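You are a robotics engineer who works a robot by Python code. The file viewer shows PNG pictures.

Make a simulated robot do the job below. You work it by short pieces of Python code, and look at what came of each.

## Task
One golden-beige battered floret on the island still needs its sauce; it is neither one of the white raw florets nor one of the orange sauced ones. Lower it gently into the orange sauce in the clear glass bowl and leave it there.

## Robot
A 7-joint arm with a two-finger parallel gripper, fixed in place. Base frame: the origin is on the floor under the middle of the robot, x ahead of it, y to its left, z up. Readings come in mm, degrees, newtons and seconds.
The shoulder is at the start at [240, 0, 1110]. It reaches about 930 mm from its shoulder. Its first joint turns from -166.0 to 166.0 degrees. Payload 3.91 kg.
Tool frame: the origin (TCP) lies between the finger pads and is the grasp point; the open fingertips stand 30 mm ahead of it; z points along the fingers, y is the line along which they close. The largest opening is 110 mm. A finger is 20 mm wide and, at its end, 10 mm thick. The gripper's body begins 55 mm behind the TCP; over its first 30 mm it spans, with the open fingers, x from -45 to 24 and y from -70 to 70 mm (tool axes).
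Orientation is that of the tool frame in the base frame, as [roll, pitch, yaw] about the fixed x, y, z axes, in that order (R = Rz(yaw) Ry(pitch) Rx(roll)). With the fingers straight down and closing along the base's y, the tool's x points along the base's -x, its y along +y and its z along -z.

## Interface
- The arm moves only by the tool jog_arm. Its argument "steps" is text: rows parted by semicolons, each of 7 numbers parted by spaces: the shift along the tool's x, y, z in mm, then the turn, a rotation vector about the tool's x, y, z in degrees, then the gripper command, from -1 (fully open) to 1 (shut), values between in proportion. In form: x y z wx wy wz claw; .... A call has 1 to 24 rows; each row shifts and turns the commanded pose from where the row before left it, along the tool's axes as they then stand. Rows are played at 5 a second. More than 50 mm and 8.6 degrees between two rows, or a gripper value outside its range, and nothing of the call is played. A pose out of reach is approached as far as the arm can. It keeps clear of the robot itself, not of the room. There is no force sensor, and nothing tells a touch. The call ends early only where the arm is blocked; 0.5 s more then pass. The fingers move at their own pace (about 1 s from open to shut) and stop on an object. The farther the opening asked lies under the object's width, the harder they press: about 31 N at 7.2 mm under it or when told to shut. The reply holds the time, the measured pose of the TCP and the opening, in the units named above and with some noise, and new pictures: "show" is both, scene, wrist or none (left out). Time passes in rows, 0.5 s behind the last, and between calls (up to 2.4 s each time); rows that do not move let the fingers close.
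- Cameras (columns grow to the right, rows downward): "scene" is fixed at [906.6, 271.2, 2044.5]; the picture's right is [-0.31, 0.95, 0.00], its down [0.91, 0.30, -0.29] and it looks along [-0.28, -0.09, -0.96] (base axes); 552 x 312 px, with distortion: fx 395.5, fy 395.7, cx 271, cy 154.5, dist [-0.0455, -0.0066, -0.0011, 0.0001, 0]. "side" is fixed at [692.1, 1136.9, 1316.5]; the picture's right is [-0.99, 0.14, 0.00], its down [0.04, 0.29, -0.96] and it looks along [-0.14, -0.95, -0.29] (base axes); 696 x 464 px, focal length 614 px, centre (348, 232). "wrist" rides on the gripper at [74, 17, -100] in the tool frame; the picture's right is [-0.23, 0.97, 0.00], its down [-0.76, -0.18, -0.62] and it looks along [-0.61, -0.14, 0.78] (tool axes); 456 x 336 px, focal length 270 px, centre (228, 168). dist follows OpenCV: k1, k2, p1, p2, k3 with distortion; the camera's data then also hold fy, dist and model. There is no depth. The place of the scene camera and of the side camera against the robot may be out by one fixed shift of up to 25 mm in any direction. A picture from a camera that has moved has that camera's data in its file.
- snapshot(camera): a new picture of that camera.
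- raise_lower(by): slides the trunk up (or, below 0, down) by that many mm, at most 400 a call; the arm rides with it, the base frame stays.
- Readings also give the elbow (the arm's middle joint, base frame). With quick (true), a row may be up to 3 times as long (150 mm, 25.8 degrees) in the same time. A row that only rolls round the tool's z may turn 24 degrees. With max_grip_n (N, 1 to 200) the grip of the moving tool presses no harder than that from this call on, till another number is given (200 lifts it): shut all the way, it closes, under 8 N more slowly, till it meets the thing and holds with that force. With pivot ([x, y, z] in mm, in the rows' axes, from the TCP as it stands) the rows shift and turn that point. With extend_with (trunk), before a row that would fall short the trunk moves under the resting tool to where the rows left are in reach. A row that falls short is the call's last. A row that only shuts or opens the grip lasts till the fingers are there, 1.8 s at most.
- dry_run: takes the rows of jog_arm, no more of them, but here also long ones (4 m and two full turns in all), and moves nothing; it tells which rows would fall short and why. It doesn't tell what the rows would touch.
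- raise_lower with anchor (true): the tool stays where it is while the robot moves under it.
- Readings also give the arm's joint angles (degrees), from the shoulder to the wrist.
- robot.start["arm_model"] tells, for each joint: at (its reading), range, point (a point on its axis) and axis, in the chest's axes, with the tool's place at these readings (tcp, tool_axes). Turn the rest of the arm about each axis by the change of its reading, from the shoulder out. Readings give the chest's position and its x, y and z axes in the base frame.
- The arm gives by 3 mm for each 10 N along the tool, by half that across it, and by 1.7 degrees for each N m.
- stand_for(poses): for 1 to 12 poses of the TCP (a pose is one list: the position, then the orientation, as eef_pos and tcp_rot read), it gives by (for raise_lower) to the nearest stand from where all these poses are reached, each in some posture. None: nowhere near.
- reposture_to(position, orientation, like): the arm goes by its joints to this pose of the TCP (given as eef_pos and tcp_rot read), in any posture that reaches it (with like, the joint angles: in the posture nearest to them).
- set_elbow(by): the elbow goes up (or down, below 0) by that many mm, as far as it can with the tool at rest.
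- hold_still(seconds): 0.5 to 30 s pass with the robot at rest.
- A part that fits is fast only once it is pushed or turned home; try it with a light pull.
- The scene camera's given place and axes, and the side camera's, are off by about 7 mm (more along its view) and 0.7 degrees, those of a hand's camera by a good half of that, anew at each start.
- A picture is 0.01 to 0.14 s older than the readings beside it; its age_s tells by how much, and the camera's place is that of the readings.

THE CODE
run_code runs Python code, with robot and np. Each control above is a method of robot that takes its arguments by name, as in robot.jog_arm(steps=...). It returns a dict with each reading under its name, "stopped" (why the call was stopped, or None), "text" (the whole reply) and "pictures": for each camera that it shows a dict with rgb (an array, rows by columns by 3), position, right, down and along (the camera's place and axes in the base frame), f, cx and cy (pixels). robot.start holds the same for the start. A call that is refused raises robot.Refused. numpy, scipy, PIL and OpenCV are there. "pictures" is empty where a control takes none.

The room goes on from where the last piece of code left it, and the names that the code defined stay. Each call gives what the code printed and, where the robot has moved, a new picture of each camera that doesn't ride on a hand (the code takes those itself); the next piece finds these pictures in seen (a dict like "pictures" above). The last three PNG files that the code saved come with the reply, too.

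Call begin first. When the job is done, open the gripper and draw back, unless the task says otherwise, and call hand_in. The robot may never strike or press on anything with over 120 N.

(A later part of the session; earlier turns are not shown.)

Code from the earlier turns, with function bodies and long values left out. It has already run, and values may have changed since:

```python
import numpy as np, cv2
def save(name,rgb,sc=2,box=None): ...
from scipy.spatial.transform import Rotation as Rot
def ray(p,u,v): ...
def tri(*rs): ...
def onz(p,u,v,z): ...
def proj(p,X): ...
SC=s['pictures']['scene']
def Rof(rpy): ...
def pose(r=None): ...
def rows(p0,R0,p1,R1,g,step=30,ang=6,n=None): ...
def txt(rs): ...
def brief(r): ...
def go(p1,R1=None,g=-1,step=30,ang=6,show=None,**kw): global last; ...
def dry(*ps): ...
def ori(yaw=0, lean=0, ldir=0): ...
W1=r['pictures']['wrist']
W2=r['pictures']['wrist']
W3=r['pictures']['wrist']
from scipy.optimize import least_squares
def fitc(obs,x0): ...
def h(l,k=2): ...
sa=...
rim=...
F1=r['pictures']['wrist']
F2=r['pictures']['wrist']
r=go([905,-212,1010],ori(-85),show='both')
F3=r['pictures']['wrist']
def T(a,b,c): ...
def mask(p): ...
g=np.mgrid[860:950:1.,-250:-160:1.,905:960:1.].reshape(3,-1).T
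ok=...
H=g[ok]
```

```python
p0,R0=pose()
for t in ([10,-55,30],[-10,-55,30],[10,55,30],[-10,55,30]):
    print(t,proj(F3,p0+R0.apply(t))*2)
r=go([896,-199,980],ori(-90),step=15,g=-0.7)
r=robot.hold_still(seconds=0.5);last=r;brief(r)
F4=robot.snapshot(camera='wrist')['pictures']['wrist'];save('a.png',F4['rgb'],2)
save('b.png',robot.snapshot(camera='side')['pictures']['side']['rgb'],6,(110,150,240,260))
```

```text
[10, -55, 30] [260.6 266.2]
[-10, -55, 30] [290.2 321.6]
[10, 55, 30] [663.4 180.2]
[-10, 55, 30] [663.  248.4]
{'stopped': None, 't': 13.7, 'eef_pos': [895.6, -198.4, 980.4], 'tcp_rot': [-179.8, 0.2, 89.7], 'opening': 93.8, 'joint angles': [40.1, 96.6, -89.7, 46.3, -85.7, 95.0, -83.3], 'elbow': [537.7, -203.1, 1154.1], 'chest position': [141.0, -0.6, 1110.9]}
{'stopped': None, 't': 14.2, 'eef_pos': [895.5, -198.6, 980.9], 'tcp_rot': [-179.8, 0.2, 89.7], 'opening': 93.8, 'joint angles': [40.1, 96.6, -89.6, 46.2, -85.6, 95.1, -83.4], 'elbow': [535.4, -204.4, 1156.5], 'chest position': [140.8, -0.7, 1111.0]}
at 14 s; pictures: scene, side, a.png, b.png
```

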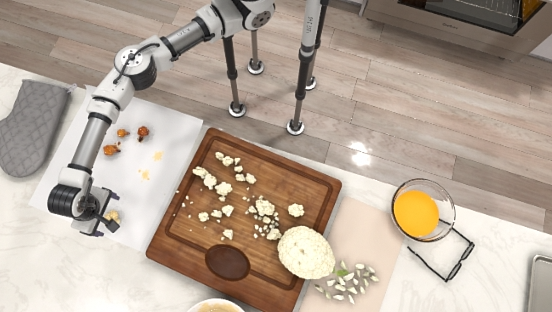

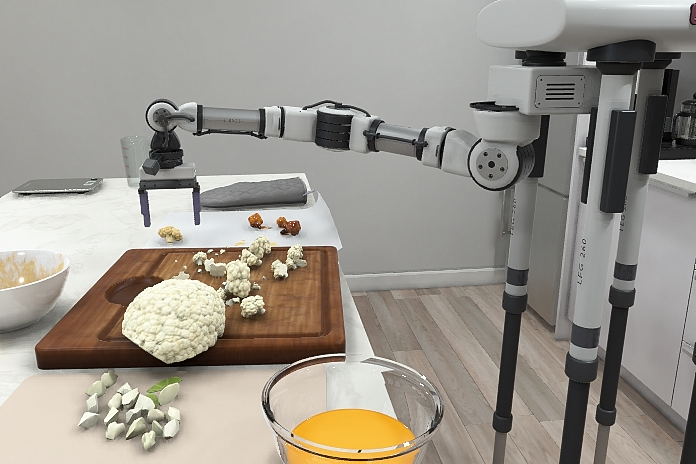

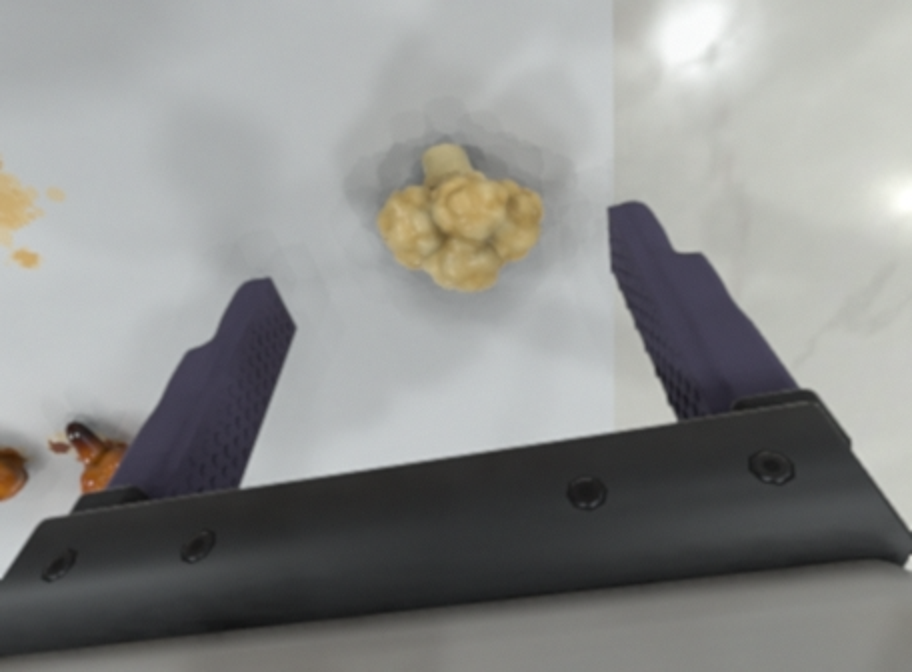

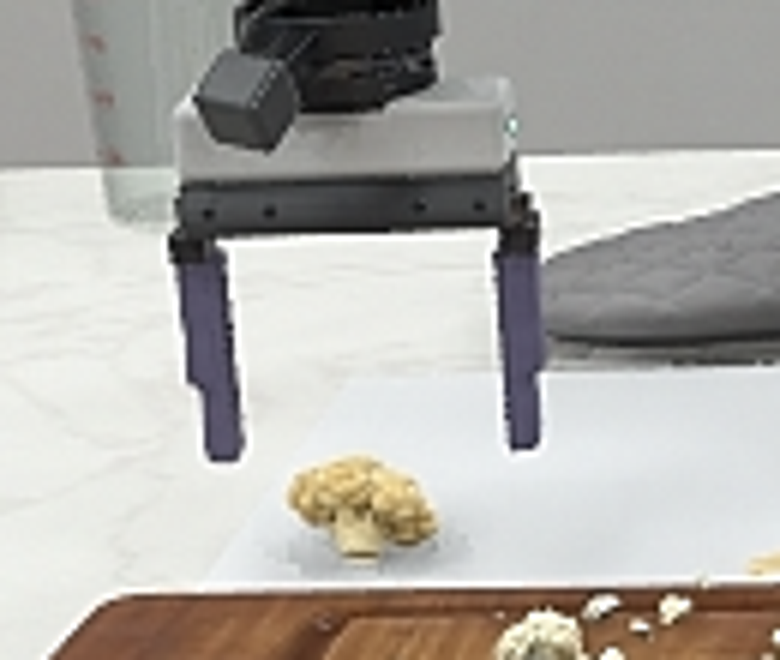

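```python
p0,R0=pose()
Ct=R0.inv().apply(F4['position']-p0);At=np.array([R0.inv().apply(F4[k]) for k in('right','down','along')])
print(Ct,At)
obs=[([10,-55,30],(245,284)),([-10,-55,30],(271,332)),([10,55,30],(640,202)),([-10,55,30],(641,261)),
     ([10,-46.9,30],(270,278)),([-10,-46.9,30],(296,327)),([10,46.9,30],(609,208)),([-10,46.9,30],(611,265))]
def f(x):
    A=Rot.from_rotvec(np.radians(x[3:6])).apply(At);o=[]
    for t,q in obs:
        X=A@(np.array(t)*[x[6],1,1]-Ct-x[:3]);uv=np.array([228,168])+269.8*X[:2]/X[2]
        o+=list(uv-h([q])[0])
    return np.array(o+list(x[:3]/4)+list(x[3:6]/0.4)+[(x[6]-1)/0.1])
q=least_squares(f,[0,0,0,0,0,0,1]);cal=q.x;print(cal.round(2),f(cal).round(1))
def fix(p):
    A=np.array([p[k] for k in('right','down','along')])
    M=A.T@np.linalg.inv(At.T)  # tool->base
    o=dict(p);o['position']=p['position']+M@cal[:3]
    B=(M@Rot.from_rotvec(np.radians(cal[3:6])).apply(At).T).T
    o['right'],o['down'],o['along']=B;return o
def T(*qs):
    return tri(*[ray(fix(p),*h([q])[0]) for p,q in zip((F1,F2,F3,F4),qs) if q])
print('stain dot',T((247,224),(108,298),(6,160),(25,258)))
print('stain dot2',T((286,190),(145,256),(42,97),(56,194)))
print('speck',T((274,24),(68,41),None))
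print('left ext',T((479,250),(405,305),(353,150),(378,222)))
print('right ext',T((577,247),(528,307),(505,150),(543,212)))
print('left lobe',T((499,247),(428,307),(382,151),(410,224)))
print('top lobe',T((541,240),(472,302),(437,130),(467,203)))
print('far lobe',T((528,272),(467,340),(432,192),(465,265)))
print('sauce',fitc([(fix(p),l) for p,l in sa],[616,610,933,64]))
print('rim',fitc([(fix(p),l) for p,l in rim],[616,610,990,87]))
```

```text
[ 73.14460098  17.16676593 -99.91646258] [[-0.22638794  0.97400958  0.00139035]
 [-0.76240228 -0.17629635 -0.62263092]
 [-0.60624052 -0.14208281  0.78252167]]
[ 3.41  5.17  0.55 -0.17  0.07 -0.06  0.89] [-0.4 -0.2  0.1 -0.1  0.1 -0.3  0.2 -0.3  0.3  0.1  0.1 -0.  -0.5  0.1
  0.3  0.6  0.9  1.3  0.1 -0.4  0.2 -0.2 -1.1]
stain dot (array([ 744.9, -182.1,  911.1]), [0.6, 0.7, 0.4, 0.3])
stain dot2 (array([ 771.8, -163.7,  911.2]), [1.0, 0.9, 0.8, 0.4])
speck (array([785.2, -85.9, 908.8]), [0.7, 0.7])
left ext (array([ 876.2, -192.4,  927.6]), [3.3, 1.5, 1.2, 1.8])
right ext (array([ 926.8, -196.5,  931.5]), [1.7, 0.4, 1.2, 0.5])
left lobe (array([ 886.2, -193.2,  928.9]), [0.9, 0.9, 0.9, 0.7])
top lobe (array([ 906. , -184.5,  941.4]), [0.5, 0.3, 0.5, 0.5])
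far lobe (array([ 900.9, -205.8,  937.2]), [0.3, 0.4, 0.5, 0.4])
sauce (array([623.4, 611. , 934.5,  64.7]), np.float64(0.79))
rim (array([625.2, 611.6, 987. ,  90.2]), np.float64(1.3))
at 14 s; pictures: none, as the robot has not moved
```

```python
r=go([901.5,-195,975],ori(-92),step=8,g=-0.5)
r=go([901.5,-195,947],ori(-92),step=7,g=-0.5)
r=robot.hold_still(seconds=0.5);last=r;brief(r)
F5=robot.snapshot(camera='wrist')['pictures']['wrist'];save('a.png',F5['rgb'],2)
save('b.png',robot.snapshot(camera='side')['pictures']['side']['rgb'],6,(110,150,240,260))
```

```text
{'stopped': None, 't': 15.2, 'eef_pos': [902.3, -196.3, 975.1], 'tcp_rot': [179.8, 0.0, 88.2], 'opening': 83.0, 'joint angles': [39.0, 96.0, -89.8, 44.9, -85.9, 94.2, -82.2], 'elbow': [542.0, -197.3, 1148.6], 'chest position': [140.8, -0.8, 1111.0]}
{'stopped': None, 't': 16.6, 'eef_pos': [899.9, -194.7, 946.6], 'tcp_rot': [-179.9, 0.0, 87.8], 'opening': 83.0, 'joint angles': [39.7, 94.0, -90.8, 46.5, -86.6, 92.3, -81.0], 'elbow': [538.8, -201.9, 1135.7], 'chest position': [140.8, -0.8, 1111.0]}
{'stopped': None, 't': 17.1, 'eef_pos': [900.0, -194.4, 946.8], 'tcp_rot': [-179.9, 0.1, 87.9], 'opening': 83.0, 'joint angles': [39.7, 94.0, -90.8, 46.6, -86.6, 92.3, -81.0], 'elbow': [538.8, -201.9, 1135.7], 'chest position': [140.8, -0.7, 1111.0]}
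at 17 s; pictures: scene, side, a.png, b.png
```

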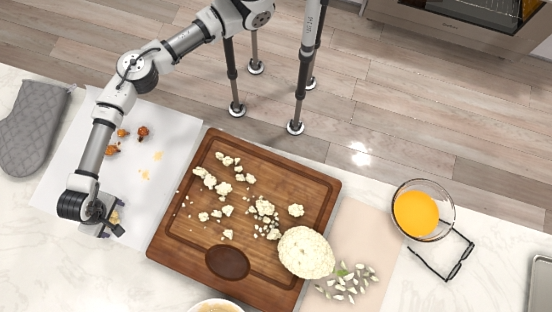

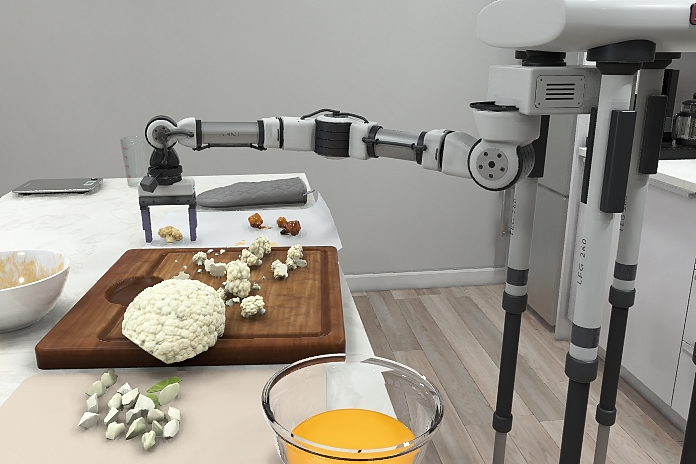

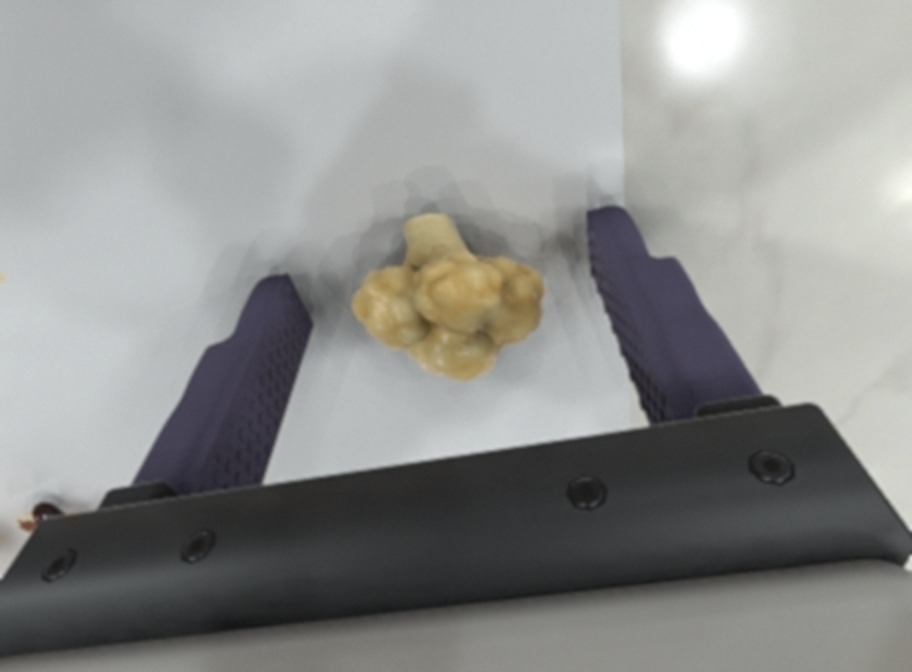

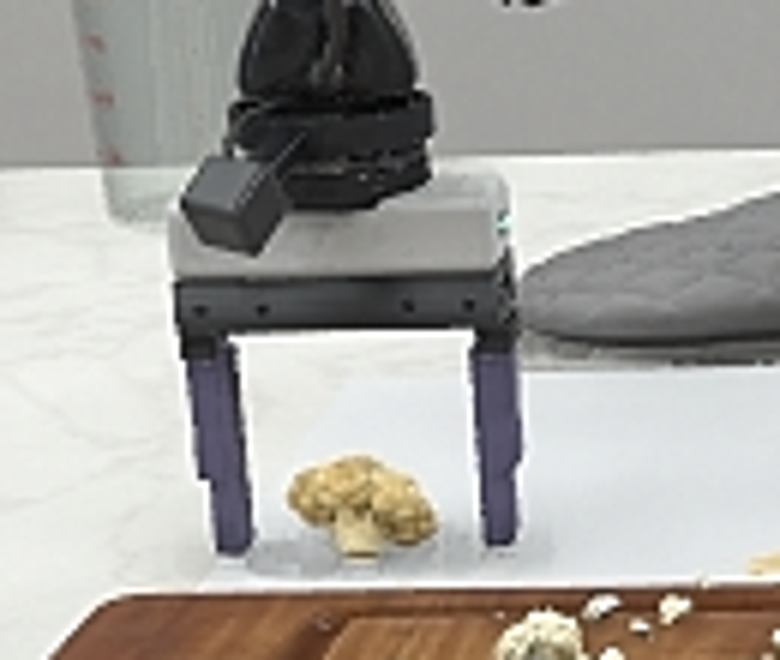

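```python
r=go([901,-196,946.5],ori(-92),step=7,g=-0.5)
last=r=robot.jog_arm(steps='0 0 0 0 0 0 1; 0 0 0 0 0 0 1; 0 0 0 0 0 0 1',max_grip_n=7);brief(r)
last=r=robot.hold_still(seconds=1);brief(r)
F6=robot.snapshot(camera='wrist')['pictures']['wrist'];save('a.png',F6['rgb'],2)
save('b.png',robot.snapshot(camera='side')['pictures']['side']['rgb'],6,(110,150,240,260))
```

```text
{'stopped': None, 't': 17.6, 'eef_pos': [900.8, -195.9, 947.0], 'tcp_rot': [-179.9, 0.1, 87.9], 'opening': 83.0, 'joint angles': [39.6, 94.0, -90.8, 46.2, -86.6, 92.3, -81.2], 'elbow': [538.8, -201.9, 1135.7], 'chest position': [140.8, -0.7, 1111.0]}
{'stopped': None, 't': 20.8, 'eef_pos': [900.7, -195.8, 947.2], 'tcp_rot': [-179.9, 0.1, 87.9], 'opening': 49.5, 'joint angles': [39.5, 94.0, -90.8, 46.0, -86.6, 92.3, -81.4], 'elbow': [538.4, -198.5, 1137.2], 'chest position': [140.8, -0.7, 1111.0]}
{'stopped': None, 't': 21.8, 'eef_pos': [900.7, -195.8, 947.2], 'tcp_rot': [-179.9, 0.1, 87.9], 'opening': 49.5, 'joint angles': [39.5, 94.0, -90.8, 46.0, -86.6, 92.3, -81.4], 'elbow': [538.4, -198.5, 1137.2], 'chest position': [140.8, -0.7, 1111.0]}
at 22 s; pictures: scene, side, a.png, b.png
```

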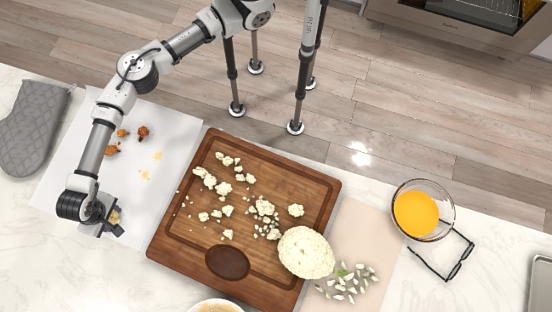

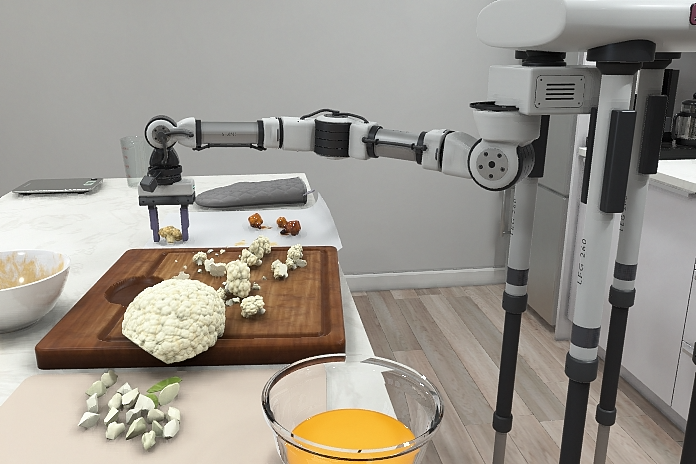

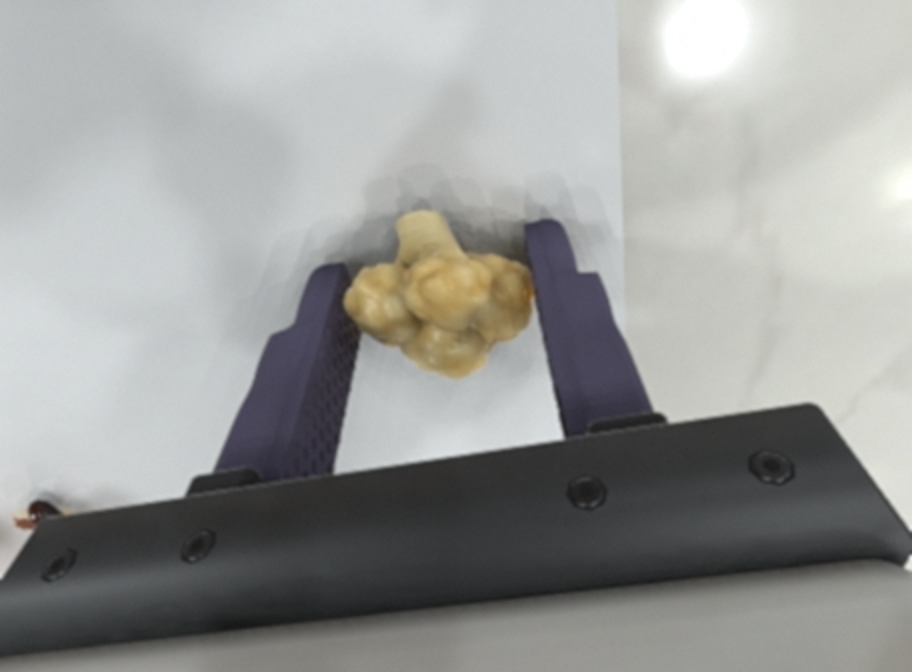

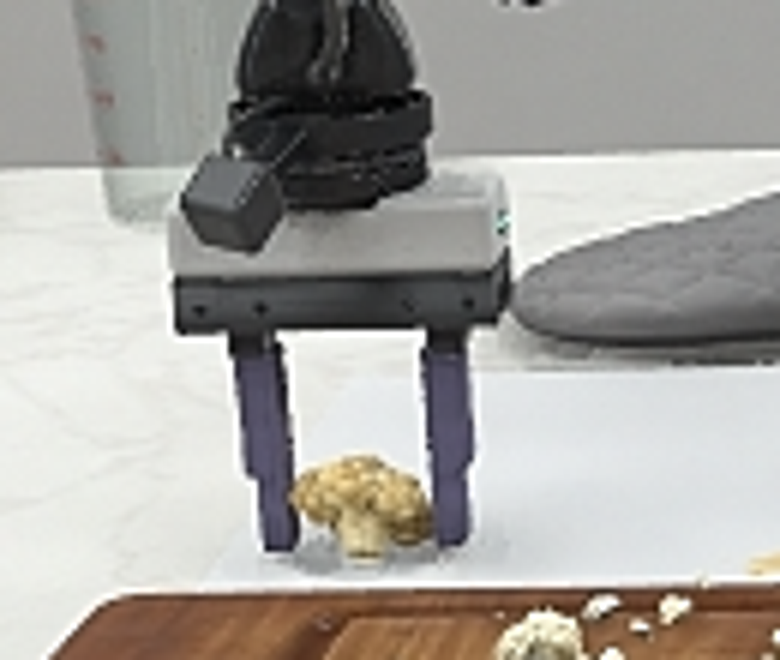

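```python
r=go([900,-196,975],ori(-92),step=6,g=1)
last=r=robot.hold_still(seconds=1);brief(r)
F7=robot.snapshot(camera='wrist')['pictures']['wrist'];save('a.png',F7['rgb'],2)
save('b.png',robot.snapshot(camera='side')['pictures']['side']['rgb'],6,(110,150,240,260))
for R in (ori(-10,0,0),ori(-10,4,58),ori(-10,7,58),ori(-30,5,58),ori(10,5,58)):
    dry(([860,-150,1100],ori(-85)),([700,300,1120],ori(-35)),([610,590,1070],R),([624,610,955],R))
```

```text
{'stopped': None, 't': 23.3, 'eef_pos': [901.3, -194.9, 973.8], 'tcp_rot': [-179.9, 0.1, 88.0], 'opening': 49.5, 'joint angles': [39.0, 96.1, -90.0, 44.7, -85.8, 94.5, -82.0], 'elbow': [541.2, -199.7, 1151.0], 'chest position': [140.9, -0.7, 1110.9]}
{'stopped': None, 't': 24.3, 'eef_pos': [901.3, -195.1, 973.9], 'tcp_rot': [-179.9, 0.1, 87.9], 'opening': 49.5, 'joint angles': [39.0, 96.1, -90.0, 44.7, -85.8, 94.5, -82.0], 'elbow': [539.0, -199.3, 1150.5], 'chest position': [140.8, -0.7, 1111.0]}
every row is in reach
every row is in reach
every row is in reach
every row is in reach
every row is in reach
at 24 s; pictures: scene, side, a.png, b.png
```

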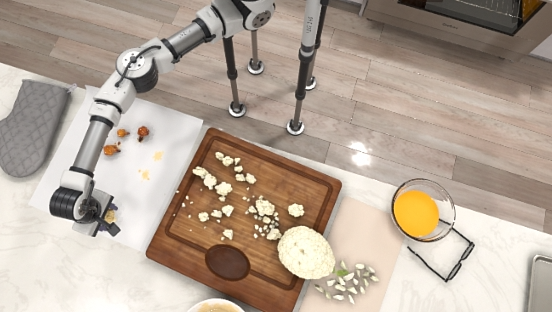

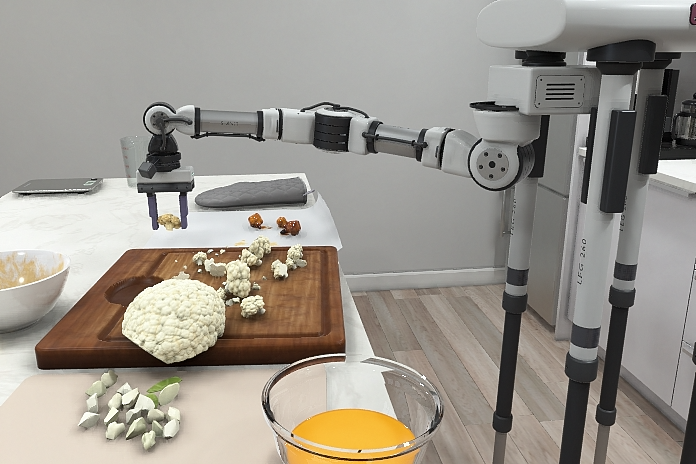

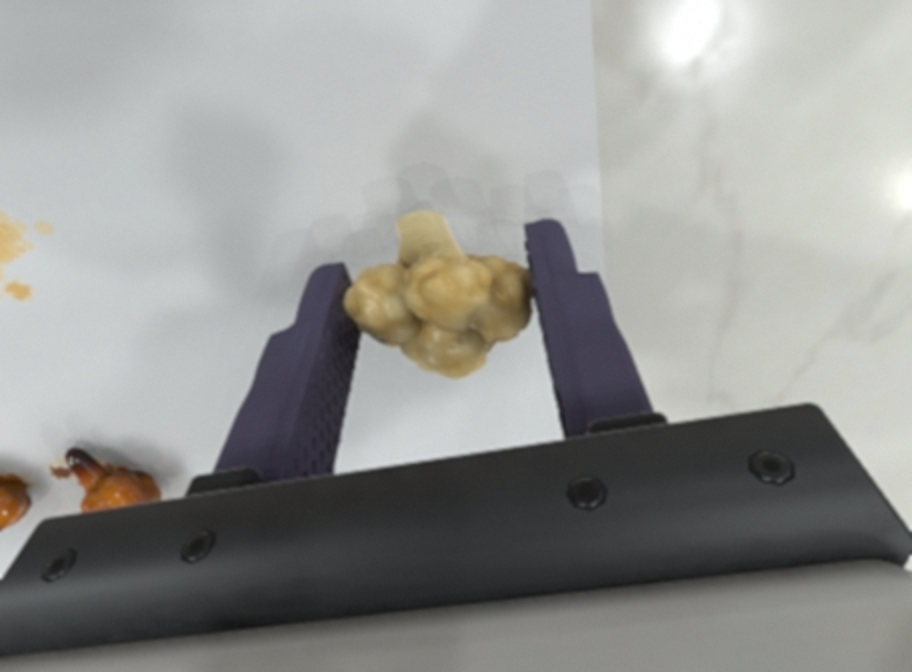

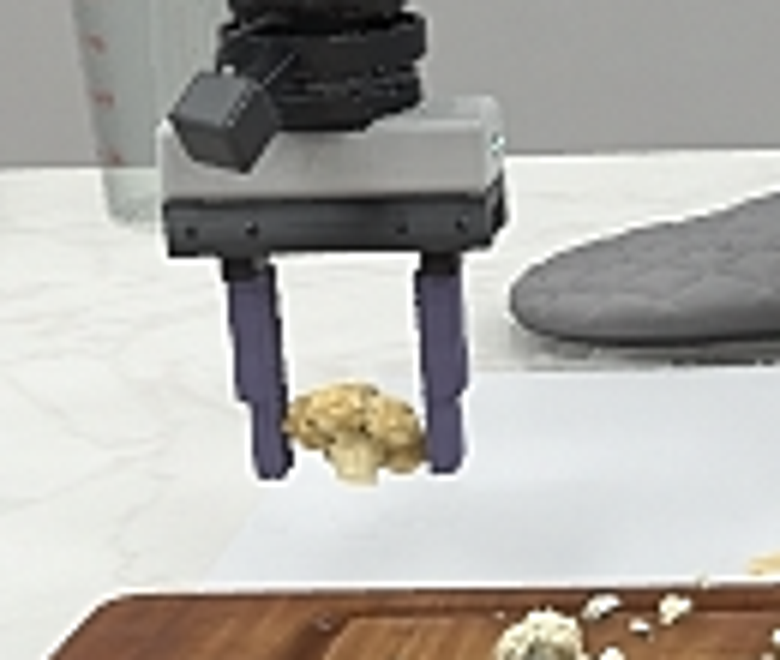

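```python
RB=ori(45,4,58)
dry(([870,-170,1090],ori(-88)),([740,280,1120],ori(-10)),([618,602,1075],RB),([623,609,955],RB))
r=go([870,-170,1090],ori(-88),step=18,g=1)
r=go([740,280,1120],ori(-10),step=25,ang=5,g=1)
print(r['opening'])
if r['opening']>45 and not r['stopped']:
    r=go([618,602,1075],RB,step=20,ang=4,g=1,show='both')
B1=robot.snapshot(camera='wrist')['pictures']['wrist'];save('a.png',B1['rgb'],2)
```

```text
every row is in reach
{'stopped': None, 't': 26.1, 'eef_pos': [869.5, -172.0, 1091.9], 'tcp_rot': [180.0, 0.1, 91.9], 'opening': 49.5, 'joint angles': [42.3, 105.3, -85.0, 52.0, -80.7, 103.2, -80.5], 'elbow': [519.5, -208.5, 1206.6], 'chest position': [141.0, -0.7, 1110.9]}
{'stopped': None, 't': 30.3, 'eef_pos': [737.4, 280.1, 1121.3], 'tcp_rot': [179.8, 0.3, 170.5], 'opening': 49.5, 'joint angles': [11.3, 107.9, -79.1, 76.8, -74.9, 103.9, -101.3], 'elbow': [579.0, -34.1, 1224.6], 'chest position': [140.8, -0.8, 1110.9]}
49.5
{'stopped': None, 't': 34.4, 'eef_pos': [620.3, 601.2, 1076.5], 'tcp_rot': [179.0, 3.8, -135.1], 'opening': 49.5, 'joint angles': [-44.0, 103.8, -88.7, 26.7, -85.8, 99.0, -153.7], 'elbow': [469.9, 269.0, 1197.8], 'chest position': [140.9, -0.8, 1110.9]}
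at 34 s; pictures: scene, side, a.png
```

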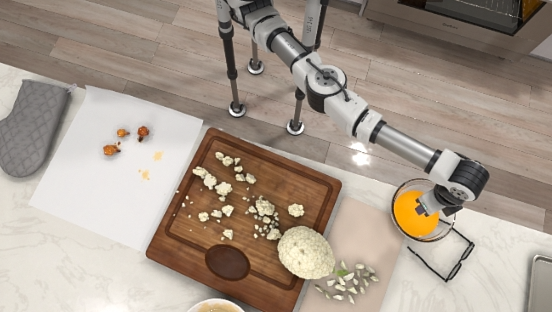

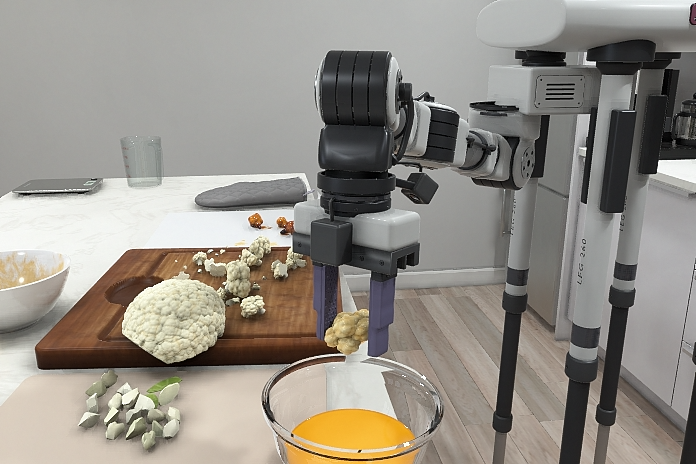

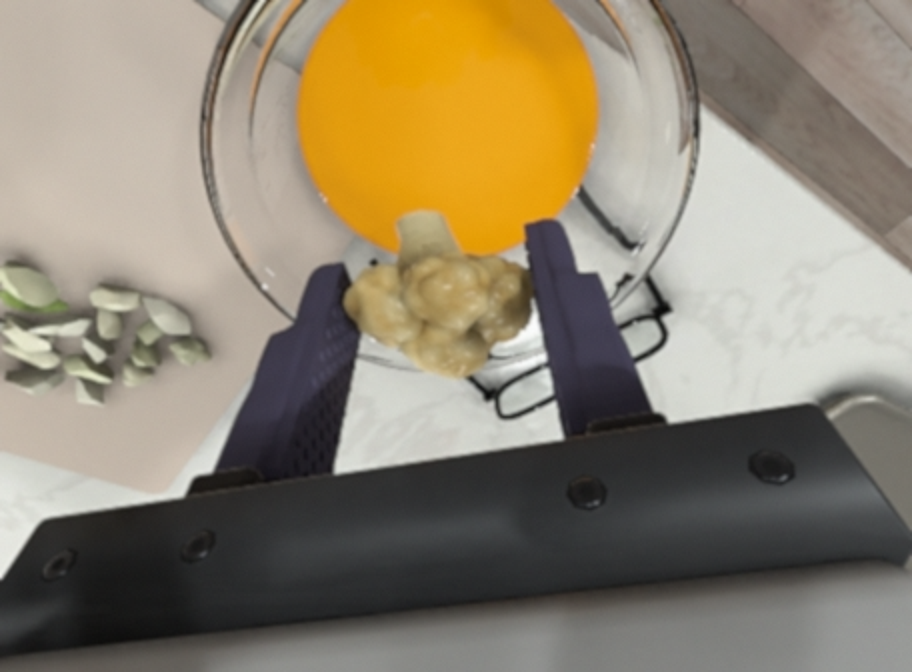

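```python
def edge(p,excl=None,n=60):
    im=p['rgb'].astype(int);m=((im[...,0]-im[...,2]>130)&(im[...,0]>170)).astype(np.uint8)
    m=cv2.morphologyEx(m,cv2.MORPH_OPEN,np.ones((5,5),np.uint8))
    c=max(cv2.findContours(m,cv2.RETR_EXTERNAL,cv2.CHAIN_APPROX_NONE)[0],key=cv2.contourArea)[:,0]
    c=[(u,v) for u,v in c if 2<u<453 and v>2 and not(excl and excl(u,v))]
    return c[::max(1,len(c)//n)]
ex=lambda u,v:(140<u<305 and v>100)
r=go([621,608,1020],RB,step=10,g=1)
last=r=robot.hold_still(seconds=0.5);brief(r)
B2=robot.snapshot(camera='wrist')['pictures']['wrist'];save('a.png',B2['rgb'],2)
O=[(W1,edge(W1,lambda u,v:v<105)),(W2,edge(W2)),(W3,edge(W3,lambda u,v:v<112)),(B1,edge(B1,ex)),(B2,edge(B2,ex))]
print(fitc(O,[620,610,935,64]),fitc([(fix(p),l) for p,l in O],[620,610,935,64]))
rim.append((B1,h([(200,135),(700,120),(235,15),(660,5),(262,292),(655,262),(400,368)])))
print(fitc([(fix(p),l) for p,l in rim],[616,610,990,87]))
save('b.png',robot.snapshot(camera='side')['pictures']['side']['rgb'],4,(240,264,470,464))
```

```text
{'stopped': None, 't': 35.9, 'eef_pos': [620.1, 608.9, 1018.9], 'tcp_rot': [179.1, 4.1, -135.2], 'opening': 49.5, 'joint angles': [-41.9, 99.4, -89.5, 31.9, -86.6, 94.3, -150.8], 'elbow': [479.8, 264.3, 1172.5], 'chest position': [140.8, -0.7, 1111.0]}
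{'stopped': None, 't': 36.4, 'eef_pos': [620.0, 609.0, 1018.8], 'tcp_rot': [179.0, 4.1, -135.2], 'opening': 49.5, 'joint angles': [-41.9, 99.4, -89.5, 31.9, -86.6, 94.2, -150.8], 'elbow': [477.6, 264.3, 1168.6], 'chest position': [140.8, -0.7, 1111.0]}
(array([626.6, 605.8, 943.5,  62. ]), np.float64(0.98)) (array([622.7, 609.5, 936.7,  63.5]), np.float64(0.78))
(array([626.4, 612.6, 985.5,  90.8]), np.float64(1.19))
at 36 s; pictures: scene, side, a.png, b.png
```

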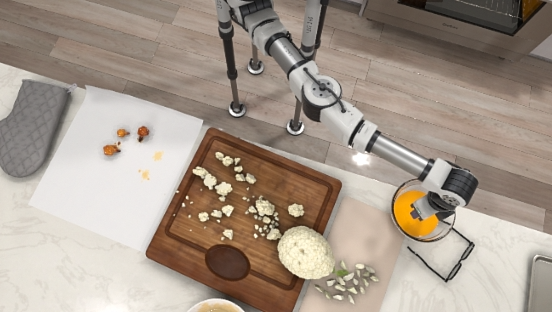

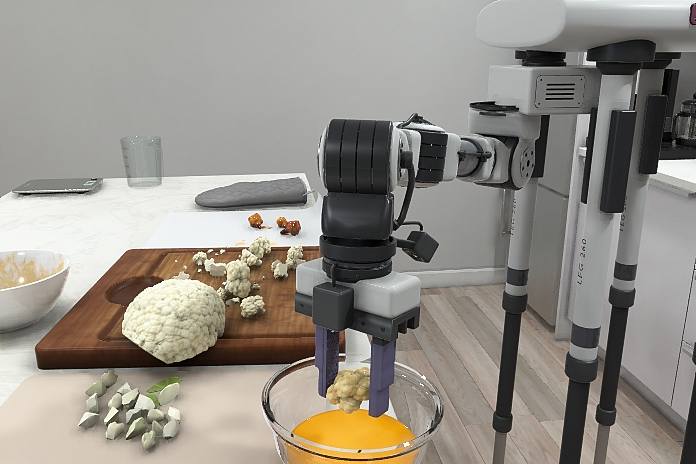

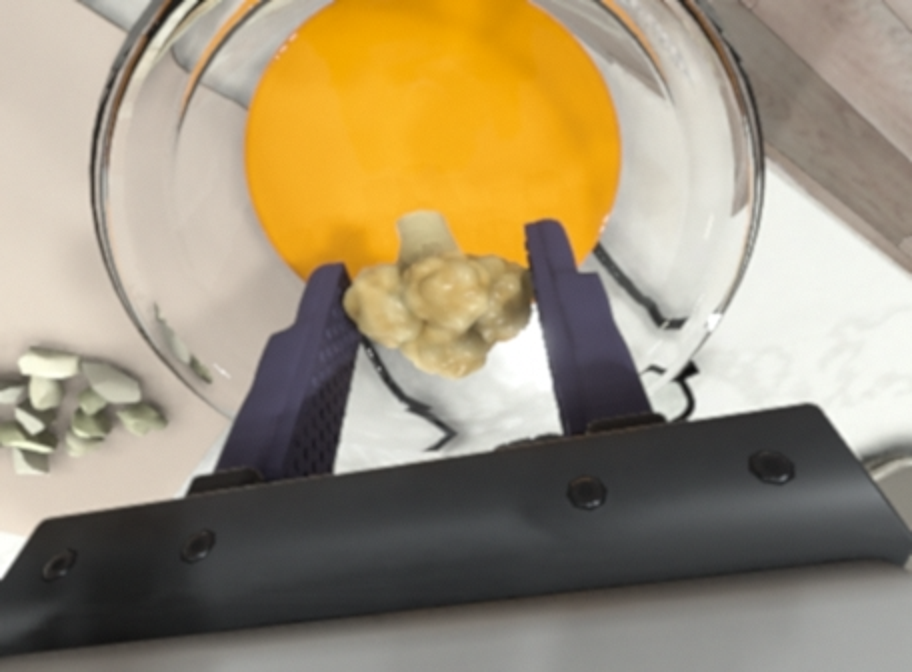

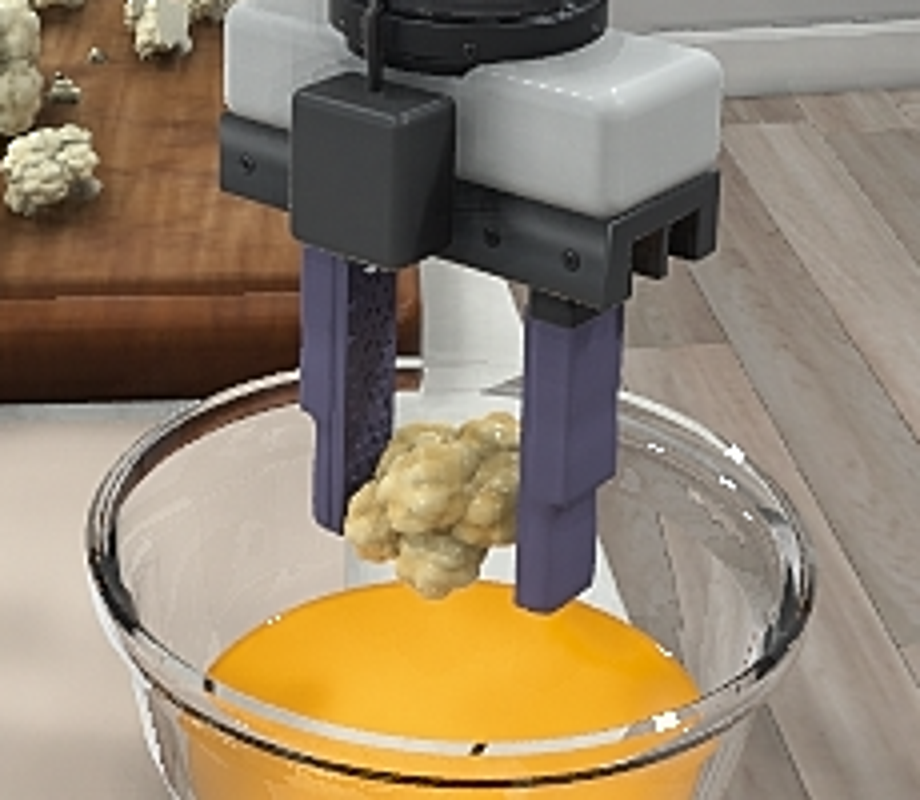

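```python
r=go([622,608.5,985],RB,step=6,g=1)
r=go([622,608.5,968],RB,step=3,g=1)
last=r=robot.hold_still(seconds=0.5);brief(r)
B3=robot.snapshot(camera='wrist')['pictures']['wrist'];save('a.png',B3['rgb'],2)
save('b.png',robot.snapshot(camera='side')['pictures']['side']['rgb'],4,(240,264,470,464))
```

```text
{'stopped': None, 't': 38.0, 'eef_pos': [621.3, 607.7, 986.4], 'tcp_rot': [179.0, 4.1, -135.2], 'opening': 49.5, 'joint angles': [-39.9, 96.8, -90.1, 35.7, -87.2, 91.5, -149.1], 'elbow': [489.6, 257.0, 1155.5], 'chest position': [140.9, -0.6, 1110.9]}
{'stopped': None, 't': 39.6, 'eef_pos': [622.3, 608.5, 967.8], 'tcp_rot': [178.8, 3.5, -134.7], 'opening': 49.5, 'joint angles': [-40.4, 95.3, -90.5, 34.6, -87.3, 90.4, -150.3], 'elbow': [492.0, 260.0, 1145.0], 'chest position': [140.8, -0.7, 1111.0]}
{'stopped': None, 't': 40.1, 'eef_pos': [622.5, 608.5, 967.9], 'tcp_rot': [178.8, 3.5, -134.7], 'opening': 49.5, 'joint angles': [-40.4, 95.3, -90.5, 34.6, -87.3, 90.4, -150.3], 'elbow': [492.0, 260.0, 1145.0], 'chest position': [140.8, -0.7, 1111.0]}
at 40 s; pictures: scene, side, a.png, b.png
```

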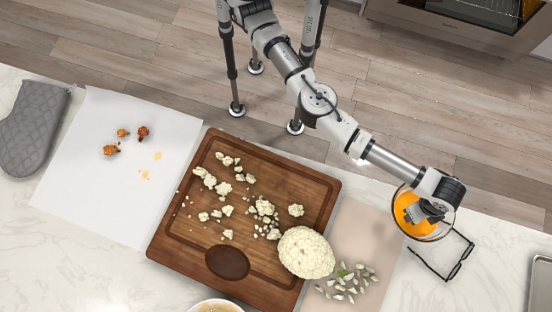

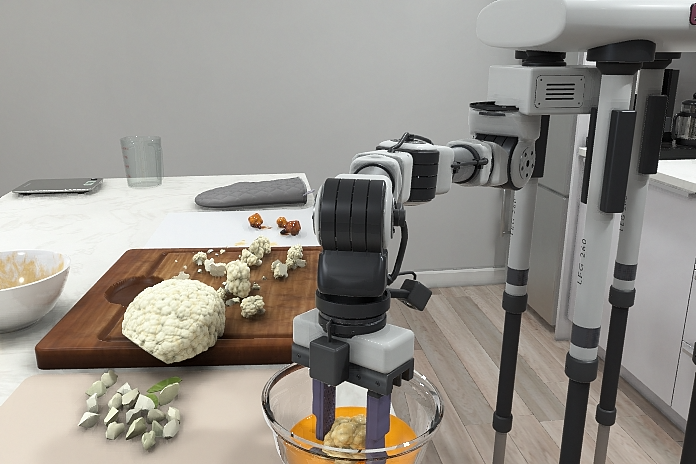

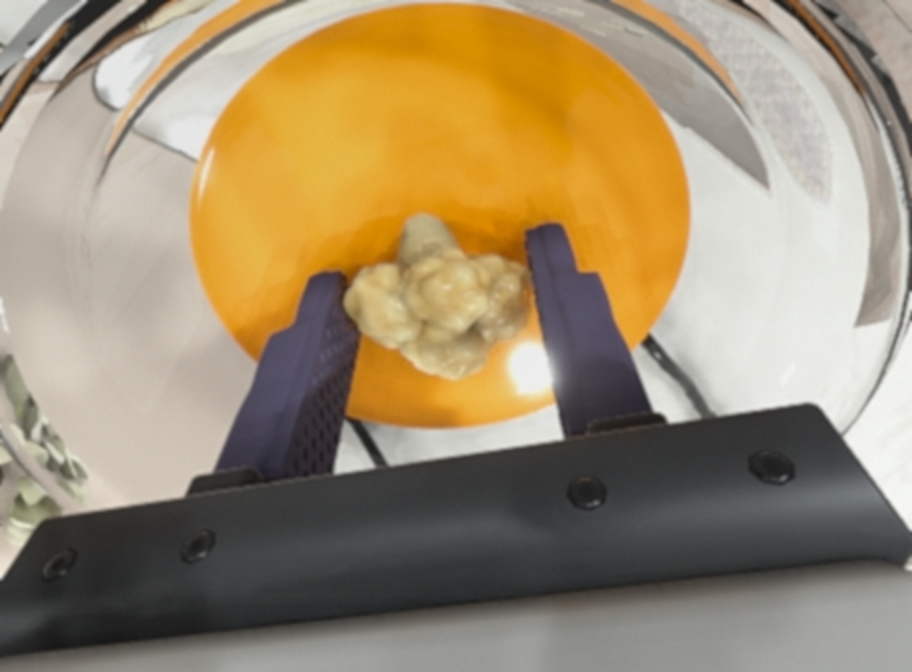

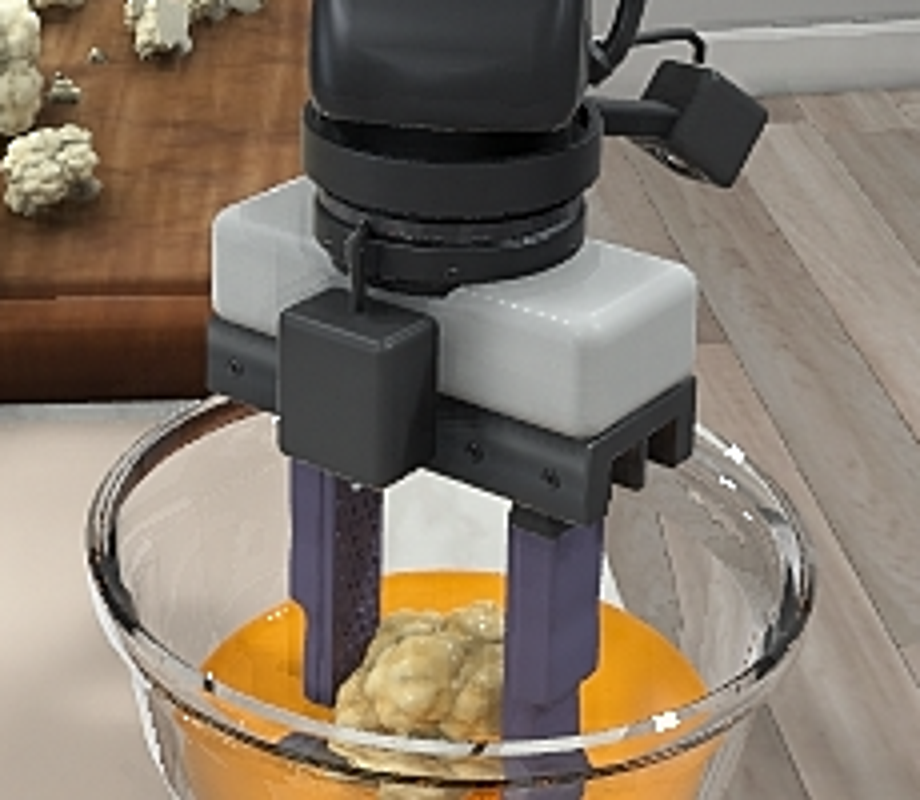

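```python
r=go([622.5,608.5,956],RB,step=2,g=1)
last=r=robot.hold_still(seconds=0.7);brief(r)
B4=robot.snapshot(camera='wrist')['pictures']['wrist'];save('a.png',B4['rgb'],2)
save('b.png',robot.snapshot(camera='side')['pictures']['side']['rgb'],4,(240,264,470,464))
```

```text
{'stopped': None, 't': 41.9, 'eef_pos': [622.0, 609.0, 956.5], 'tcp_rot': [179.5, 4.1, -135.0], 'opening': 49.5, 'joint angles': [-39.8, 94.6, -91.1, 36.3, -88.1, 89.3, -148.9], 'elbow': [496.5, 256.0, 1138.2], 'chest position': [140.8, -0.7, 1111.0]}
{'stopped': None, 't': 42.6, 'eef_pos': [621.9, 609.2, 956.6], 'tcp_rot': [179.5, 4.1, -135.0], 'opening': 49.5, 'joint angles': [-39.8, 94.6, -91.1, 36.3, -88.1, 89.2, -148.9], 'elbow': [496.5, 256.0, 1138.2], 'chest position': [140.8, -0.7, 1111.0]}
at 43 s; pictures: scene, side, a.png, b.png
```

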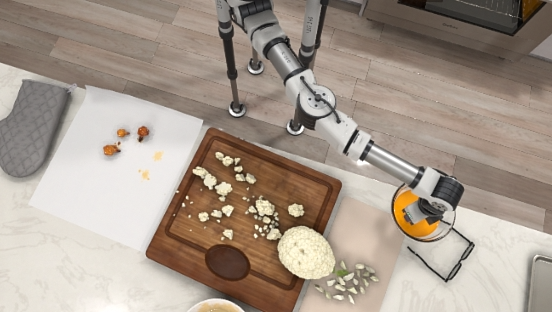

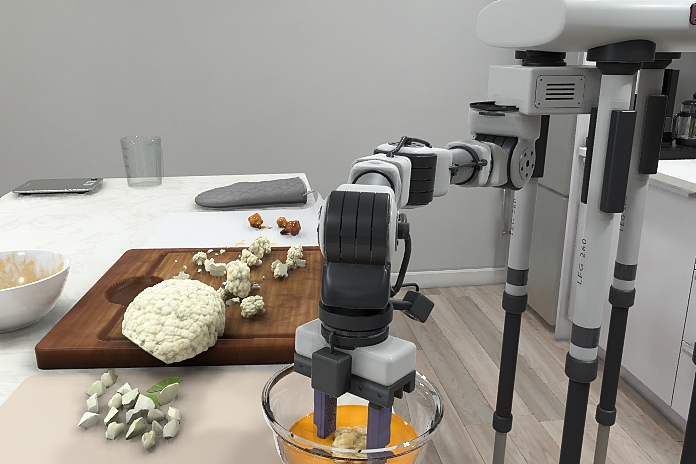

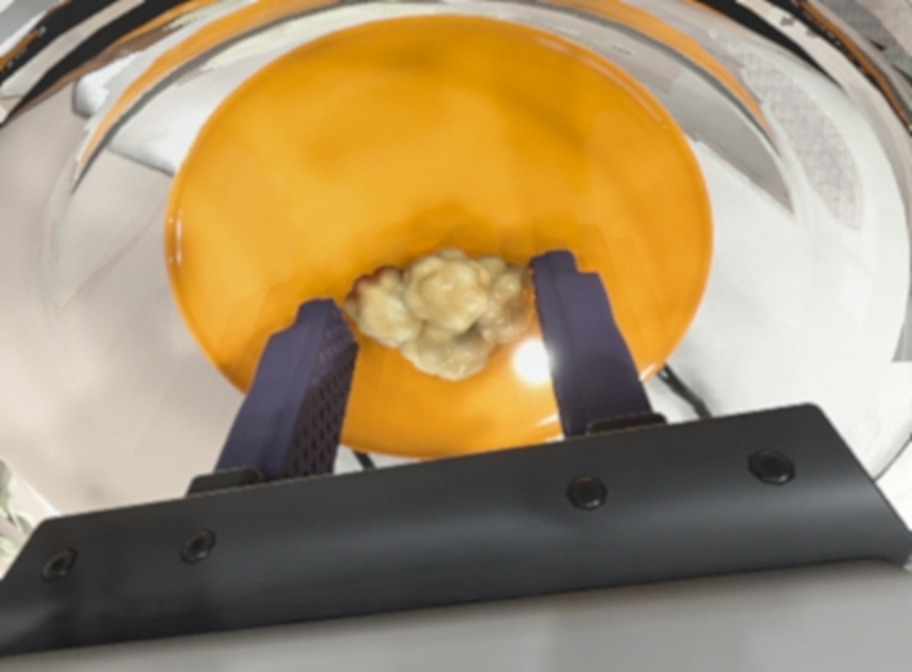

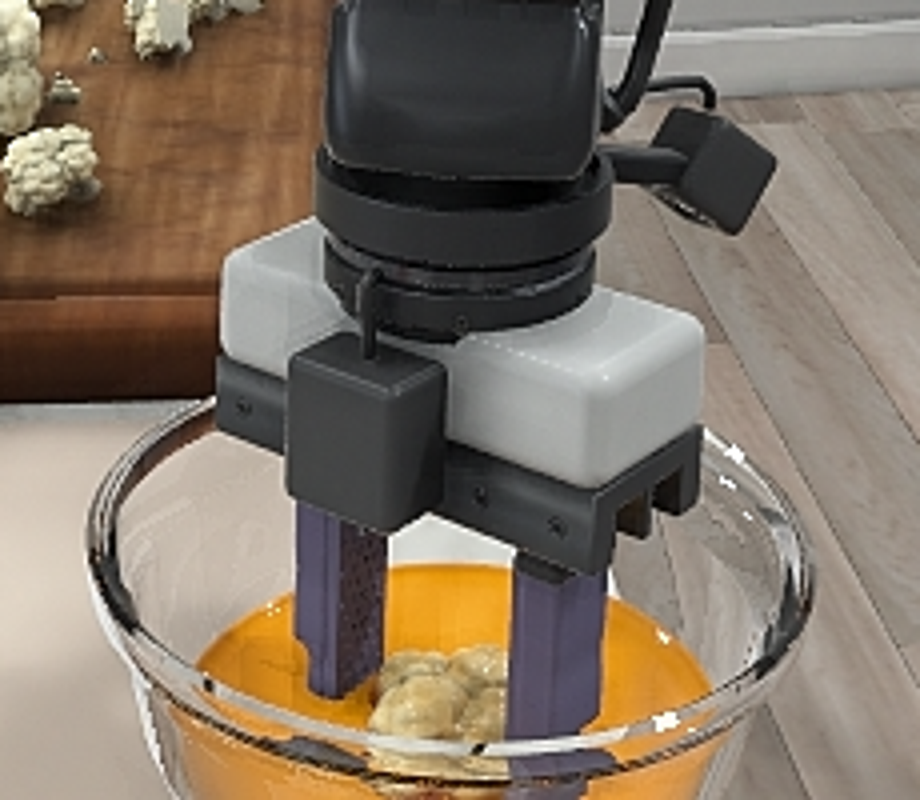

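```python
last=r=robot.jog_arm(steps='0 0 1 0 0 0 1; 0 0 1 0 0 0 1; 0 0 1 0 0 0 1');brief(r)
last=r=robot.jog_arm(steps='; '.join('0 0 0 0 0 0 %.2f'%g for g in (0.1,0.03,-0.04,-0.11,-0.18)));brief(r)
last=r=robot.hold_still(seconds=1.5);brief(r)
B5=robot.snapshot(camera='wrist')['pictures']['wrist'];save('a.png',B5['rgb'],2)
save('b.png',robot.snapshot(camera='side')['pictures']['side']['rgb'],4,(240,264,470,464))
```

```text
{'stopped': None, 't': 43.4, 'eef_pos': [621.9, 609.6, 953.2], 'tcp_rot': [179.5, 4.1, -135.0], 'opening': 49.5, 'joint angles': [-39.9, 94.4, -91.2, 36.1, -88.1, 89.0, -149.0], 'elbow': [492.4, 254.3, 1139.7], 'chest position': [140.5, -0.9, 1111.1]}
{'stopped': None, 't': 44.5, 'eef_pos': [622.8, 610.0, 953.1], 'tcp_rot': [179.7, 3.9, -134.9], 'opening': 64.8, 'joint angles': [-40.6, 94.3, -91.3, 35.0, -88.1, 89.4, -149.4], 'elbow': [490.8, 257.8, 1138.7], 'chest position': [140.6, -0.8, 1111.0]}
{'stopped': None, 't': 46.2, 'eef_pos': [623.0, 609.9, 953.2], 'tcp_rot': [179.7, 3.8, -135.1], 'opening': 65.0, 'joint angles': [-40.6, 94.3, -91.3, 35.0, -88.1, 89.4, -149.4], 'elbow': [490.8, 257.8, 1138.7], 'chest position': [140.5, -0.8, 1111.0]}
at 46 s; pictures: scene, side, a.png, b.png
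```

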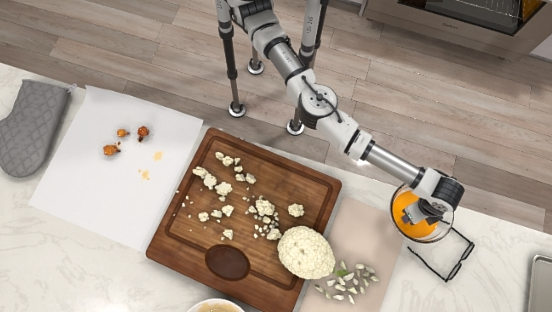

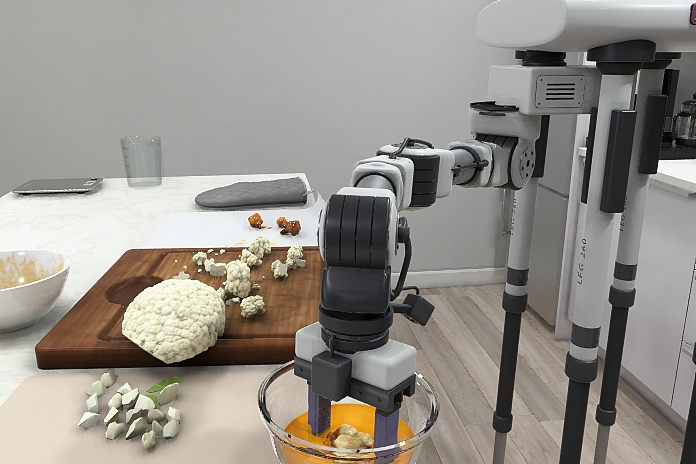

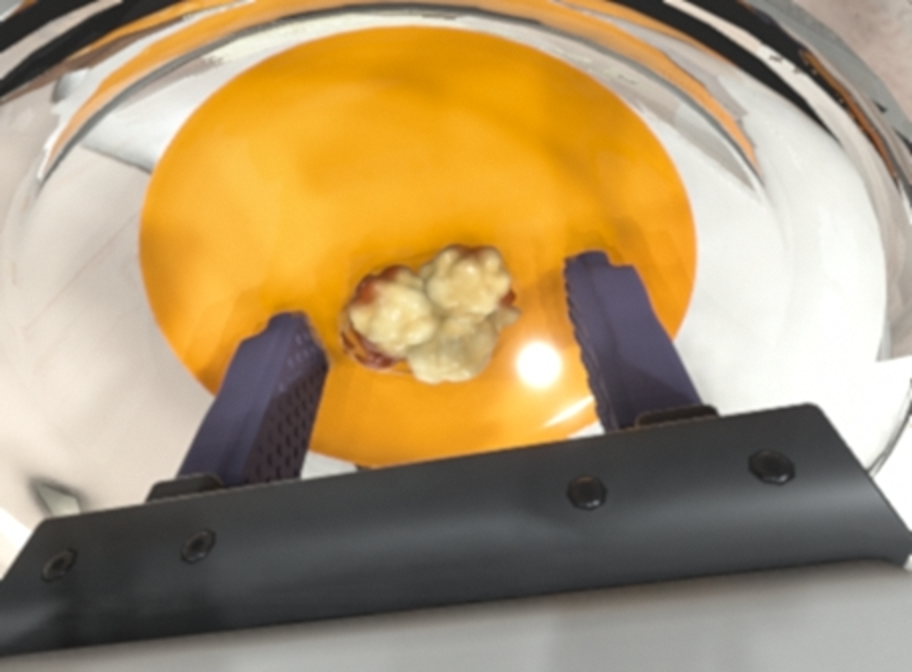

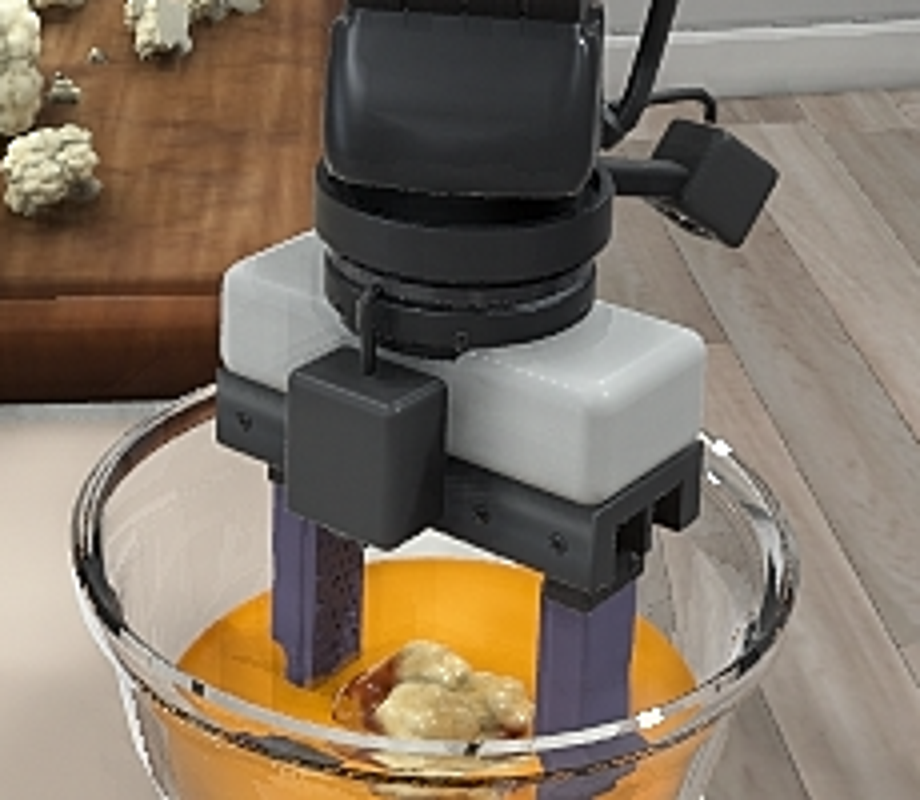

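```python
p,R=pose()
r=go(p+[0,0,15],R,step=3,g=-0.18)
r=go([622,605,1010],R,step=6,g=-0.18)
last=r=robot.hold_still(seconds=5);brief(r)
B6=robot.snapshot(camera='wrist')['pictures']['wrist'];save('a.png',B6['rgb'],2)
save('b.png',robot.snapshot(camera='side')['pictures']['side']['rgb'],4,(240,264,470,464))
```

```text
{'stopped': None, 't': 47.4, 'eef_pos': [622.0, 609.4, 967.6], 'tcp_rot': [179.3, 4.0, -135.1], 'opening': 65.3, 'joint angles': [-40.3, 95.4, -90.8, 35.1, -87.7, 90.1, -149.4], 'elbow': [492.2, 260.4, 1144.7], 'chest position': [140.7, -0.7, 1111.0]}
{'stopped': None, 't': 49.4, 'eef_pos': [622.5, 604.7, 1010.9], 'tcp_rot': [179.7, 3.8, -135.1], 'opening': 65.3, 'joint angles': [-41.1, 98.8, -90.0, 33.1, -86.8, 93.9, -150.5], 'elbow': [486.0, 261.1, 1162.4], 'chest position': [140.8, -0.7, 1111.0]}
{'stopped': None, 't': 54.4, 'eef_pos': [622.4, 604.8, 1010.5], 'tcp_rot': [179.7, 3.8, -135.1], 'opening': 65.3, 'joint angles': [-41.2, 98.8, -90.1, 33.1, -86.8, 93.9, -150.5], 'elbow': [486.0, 261.1, 1162.4], 'chest position': [140.8, -0.7, 1111.0]}
at 54 s; pictures: scene, side, a.png, b.png
```

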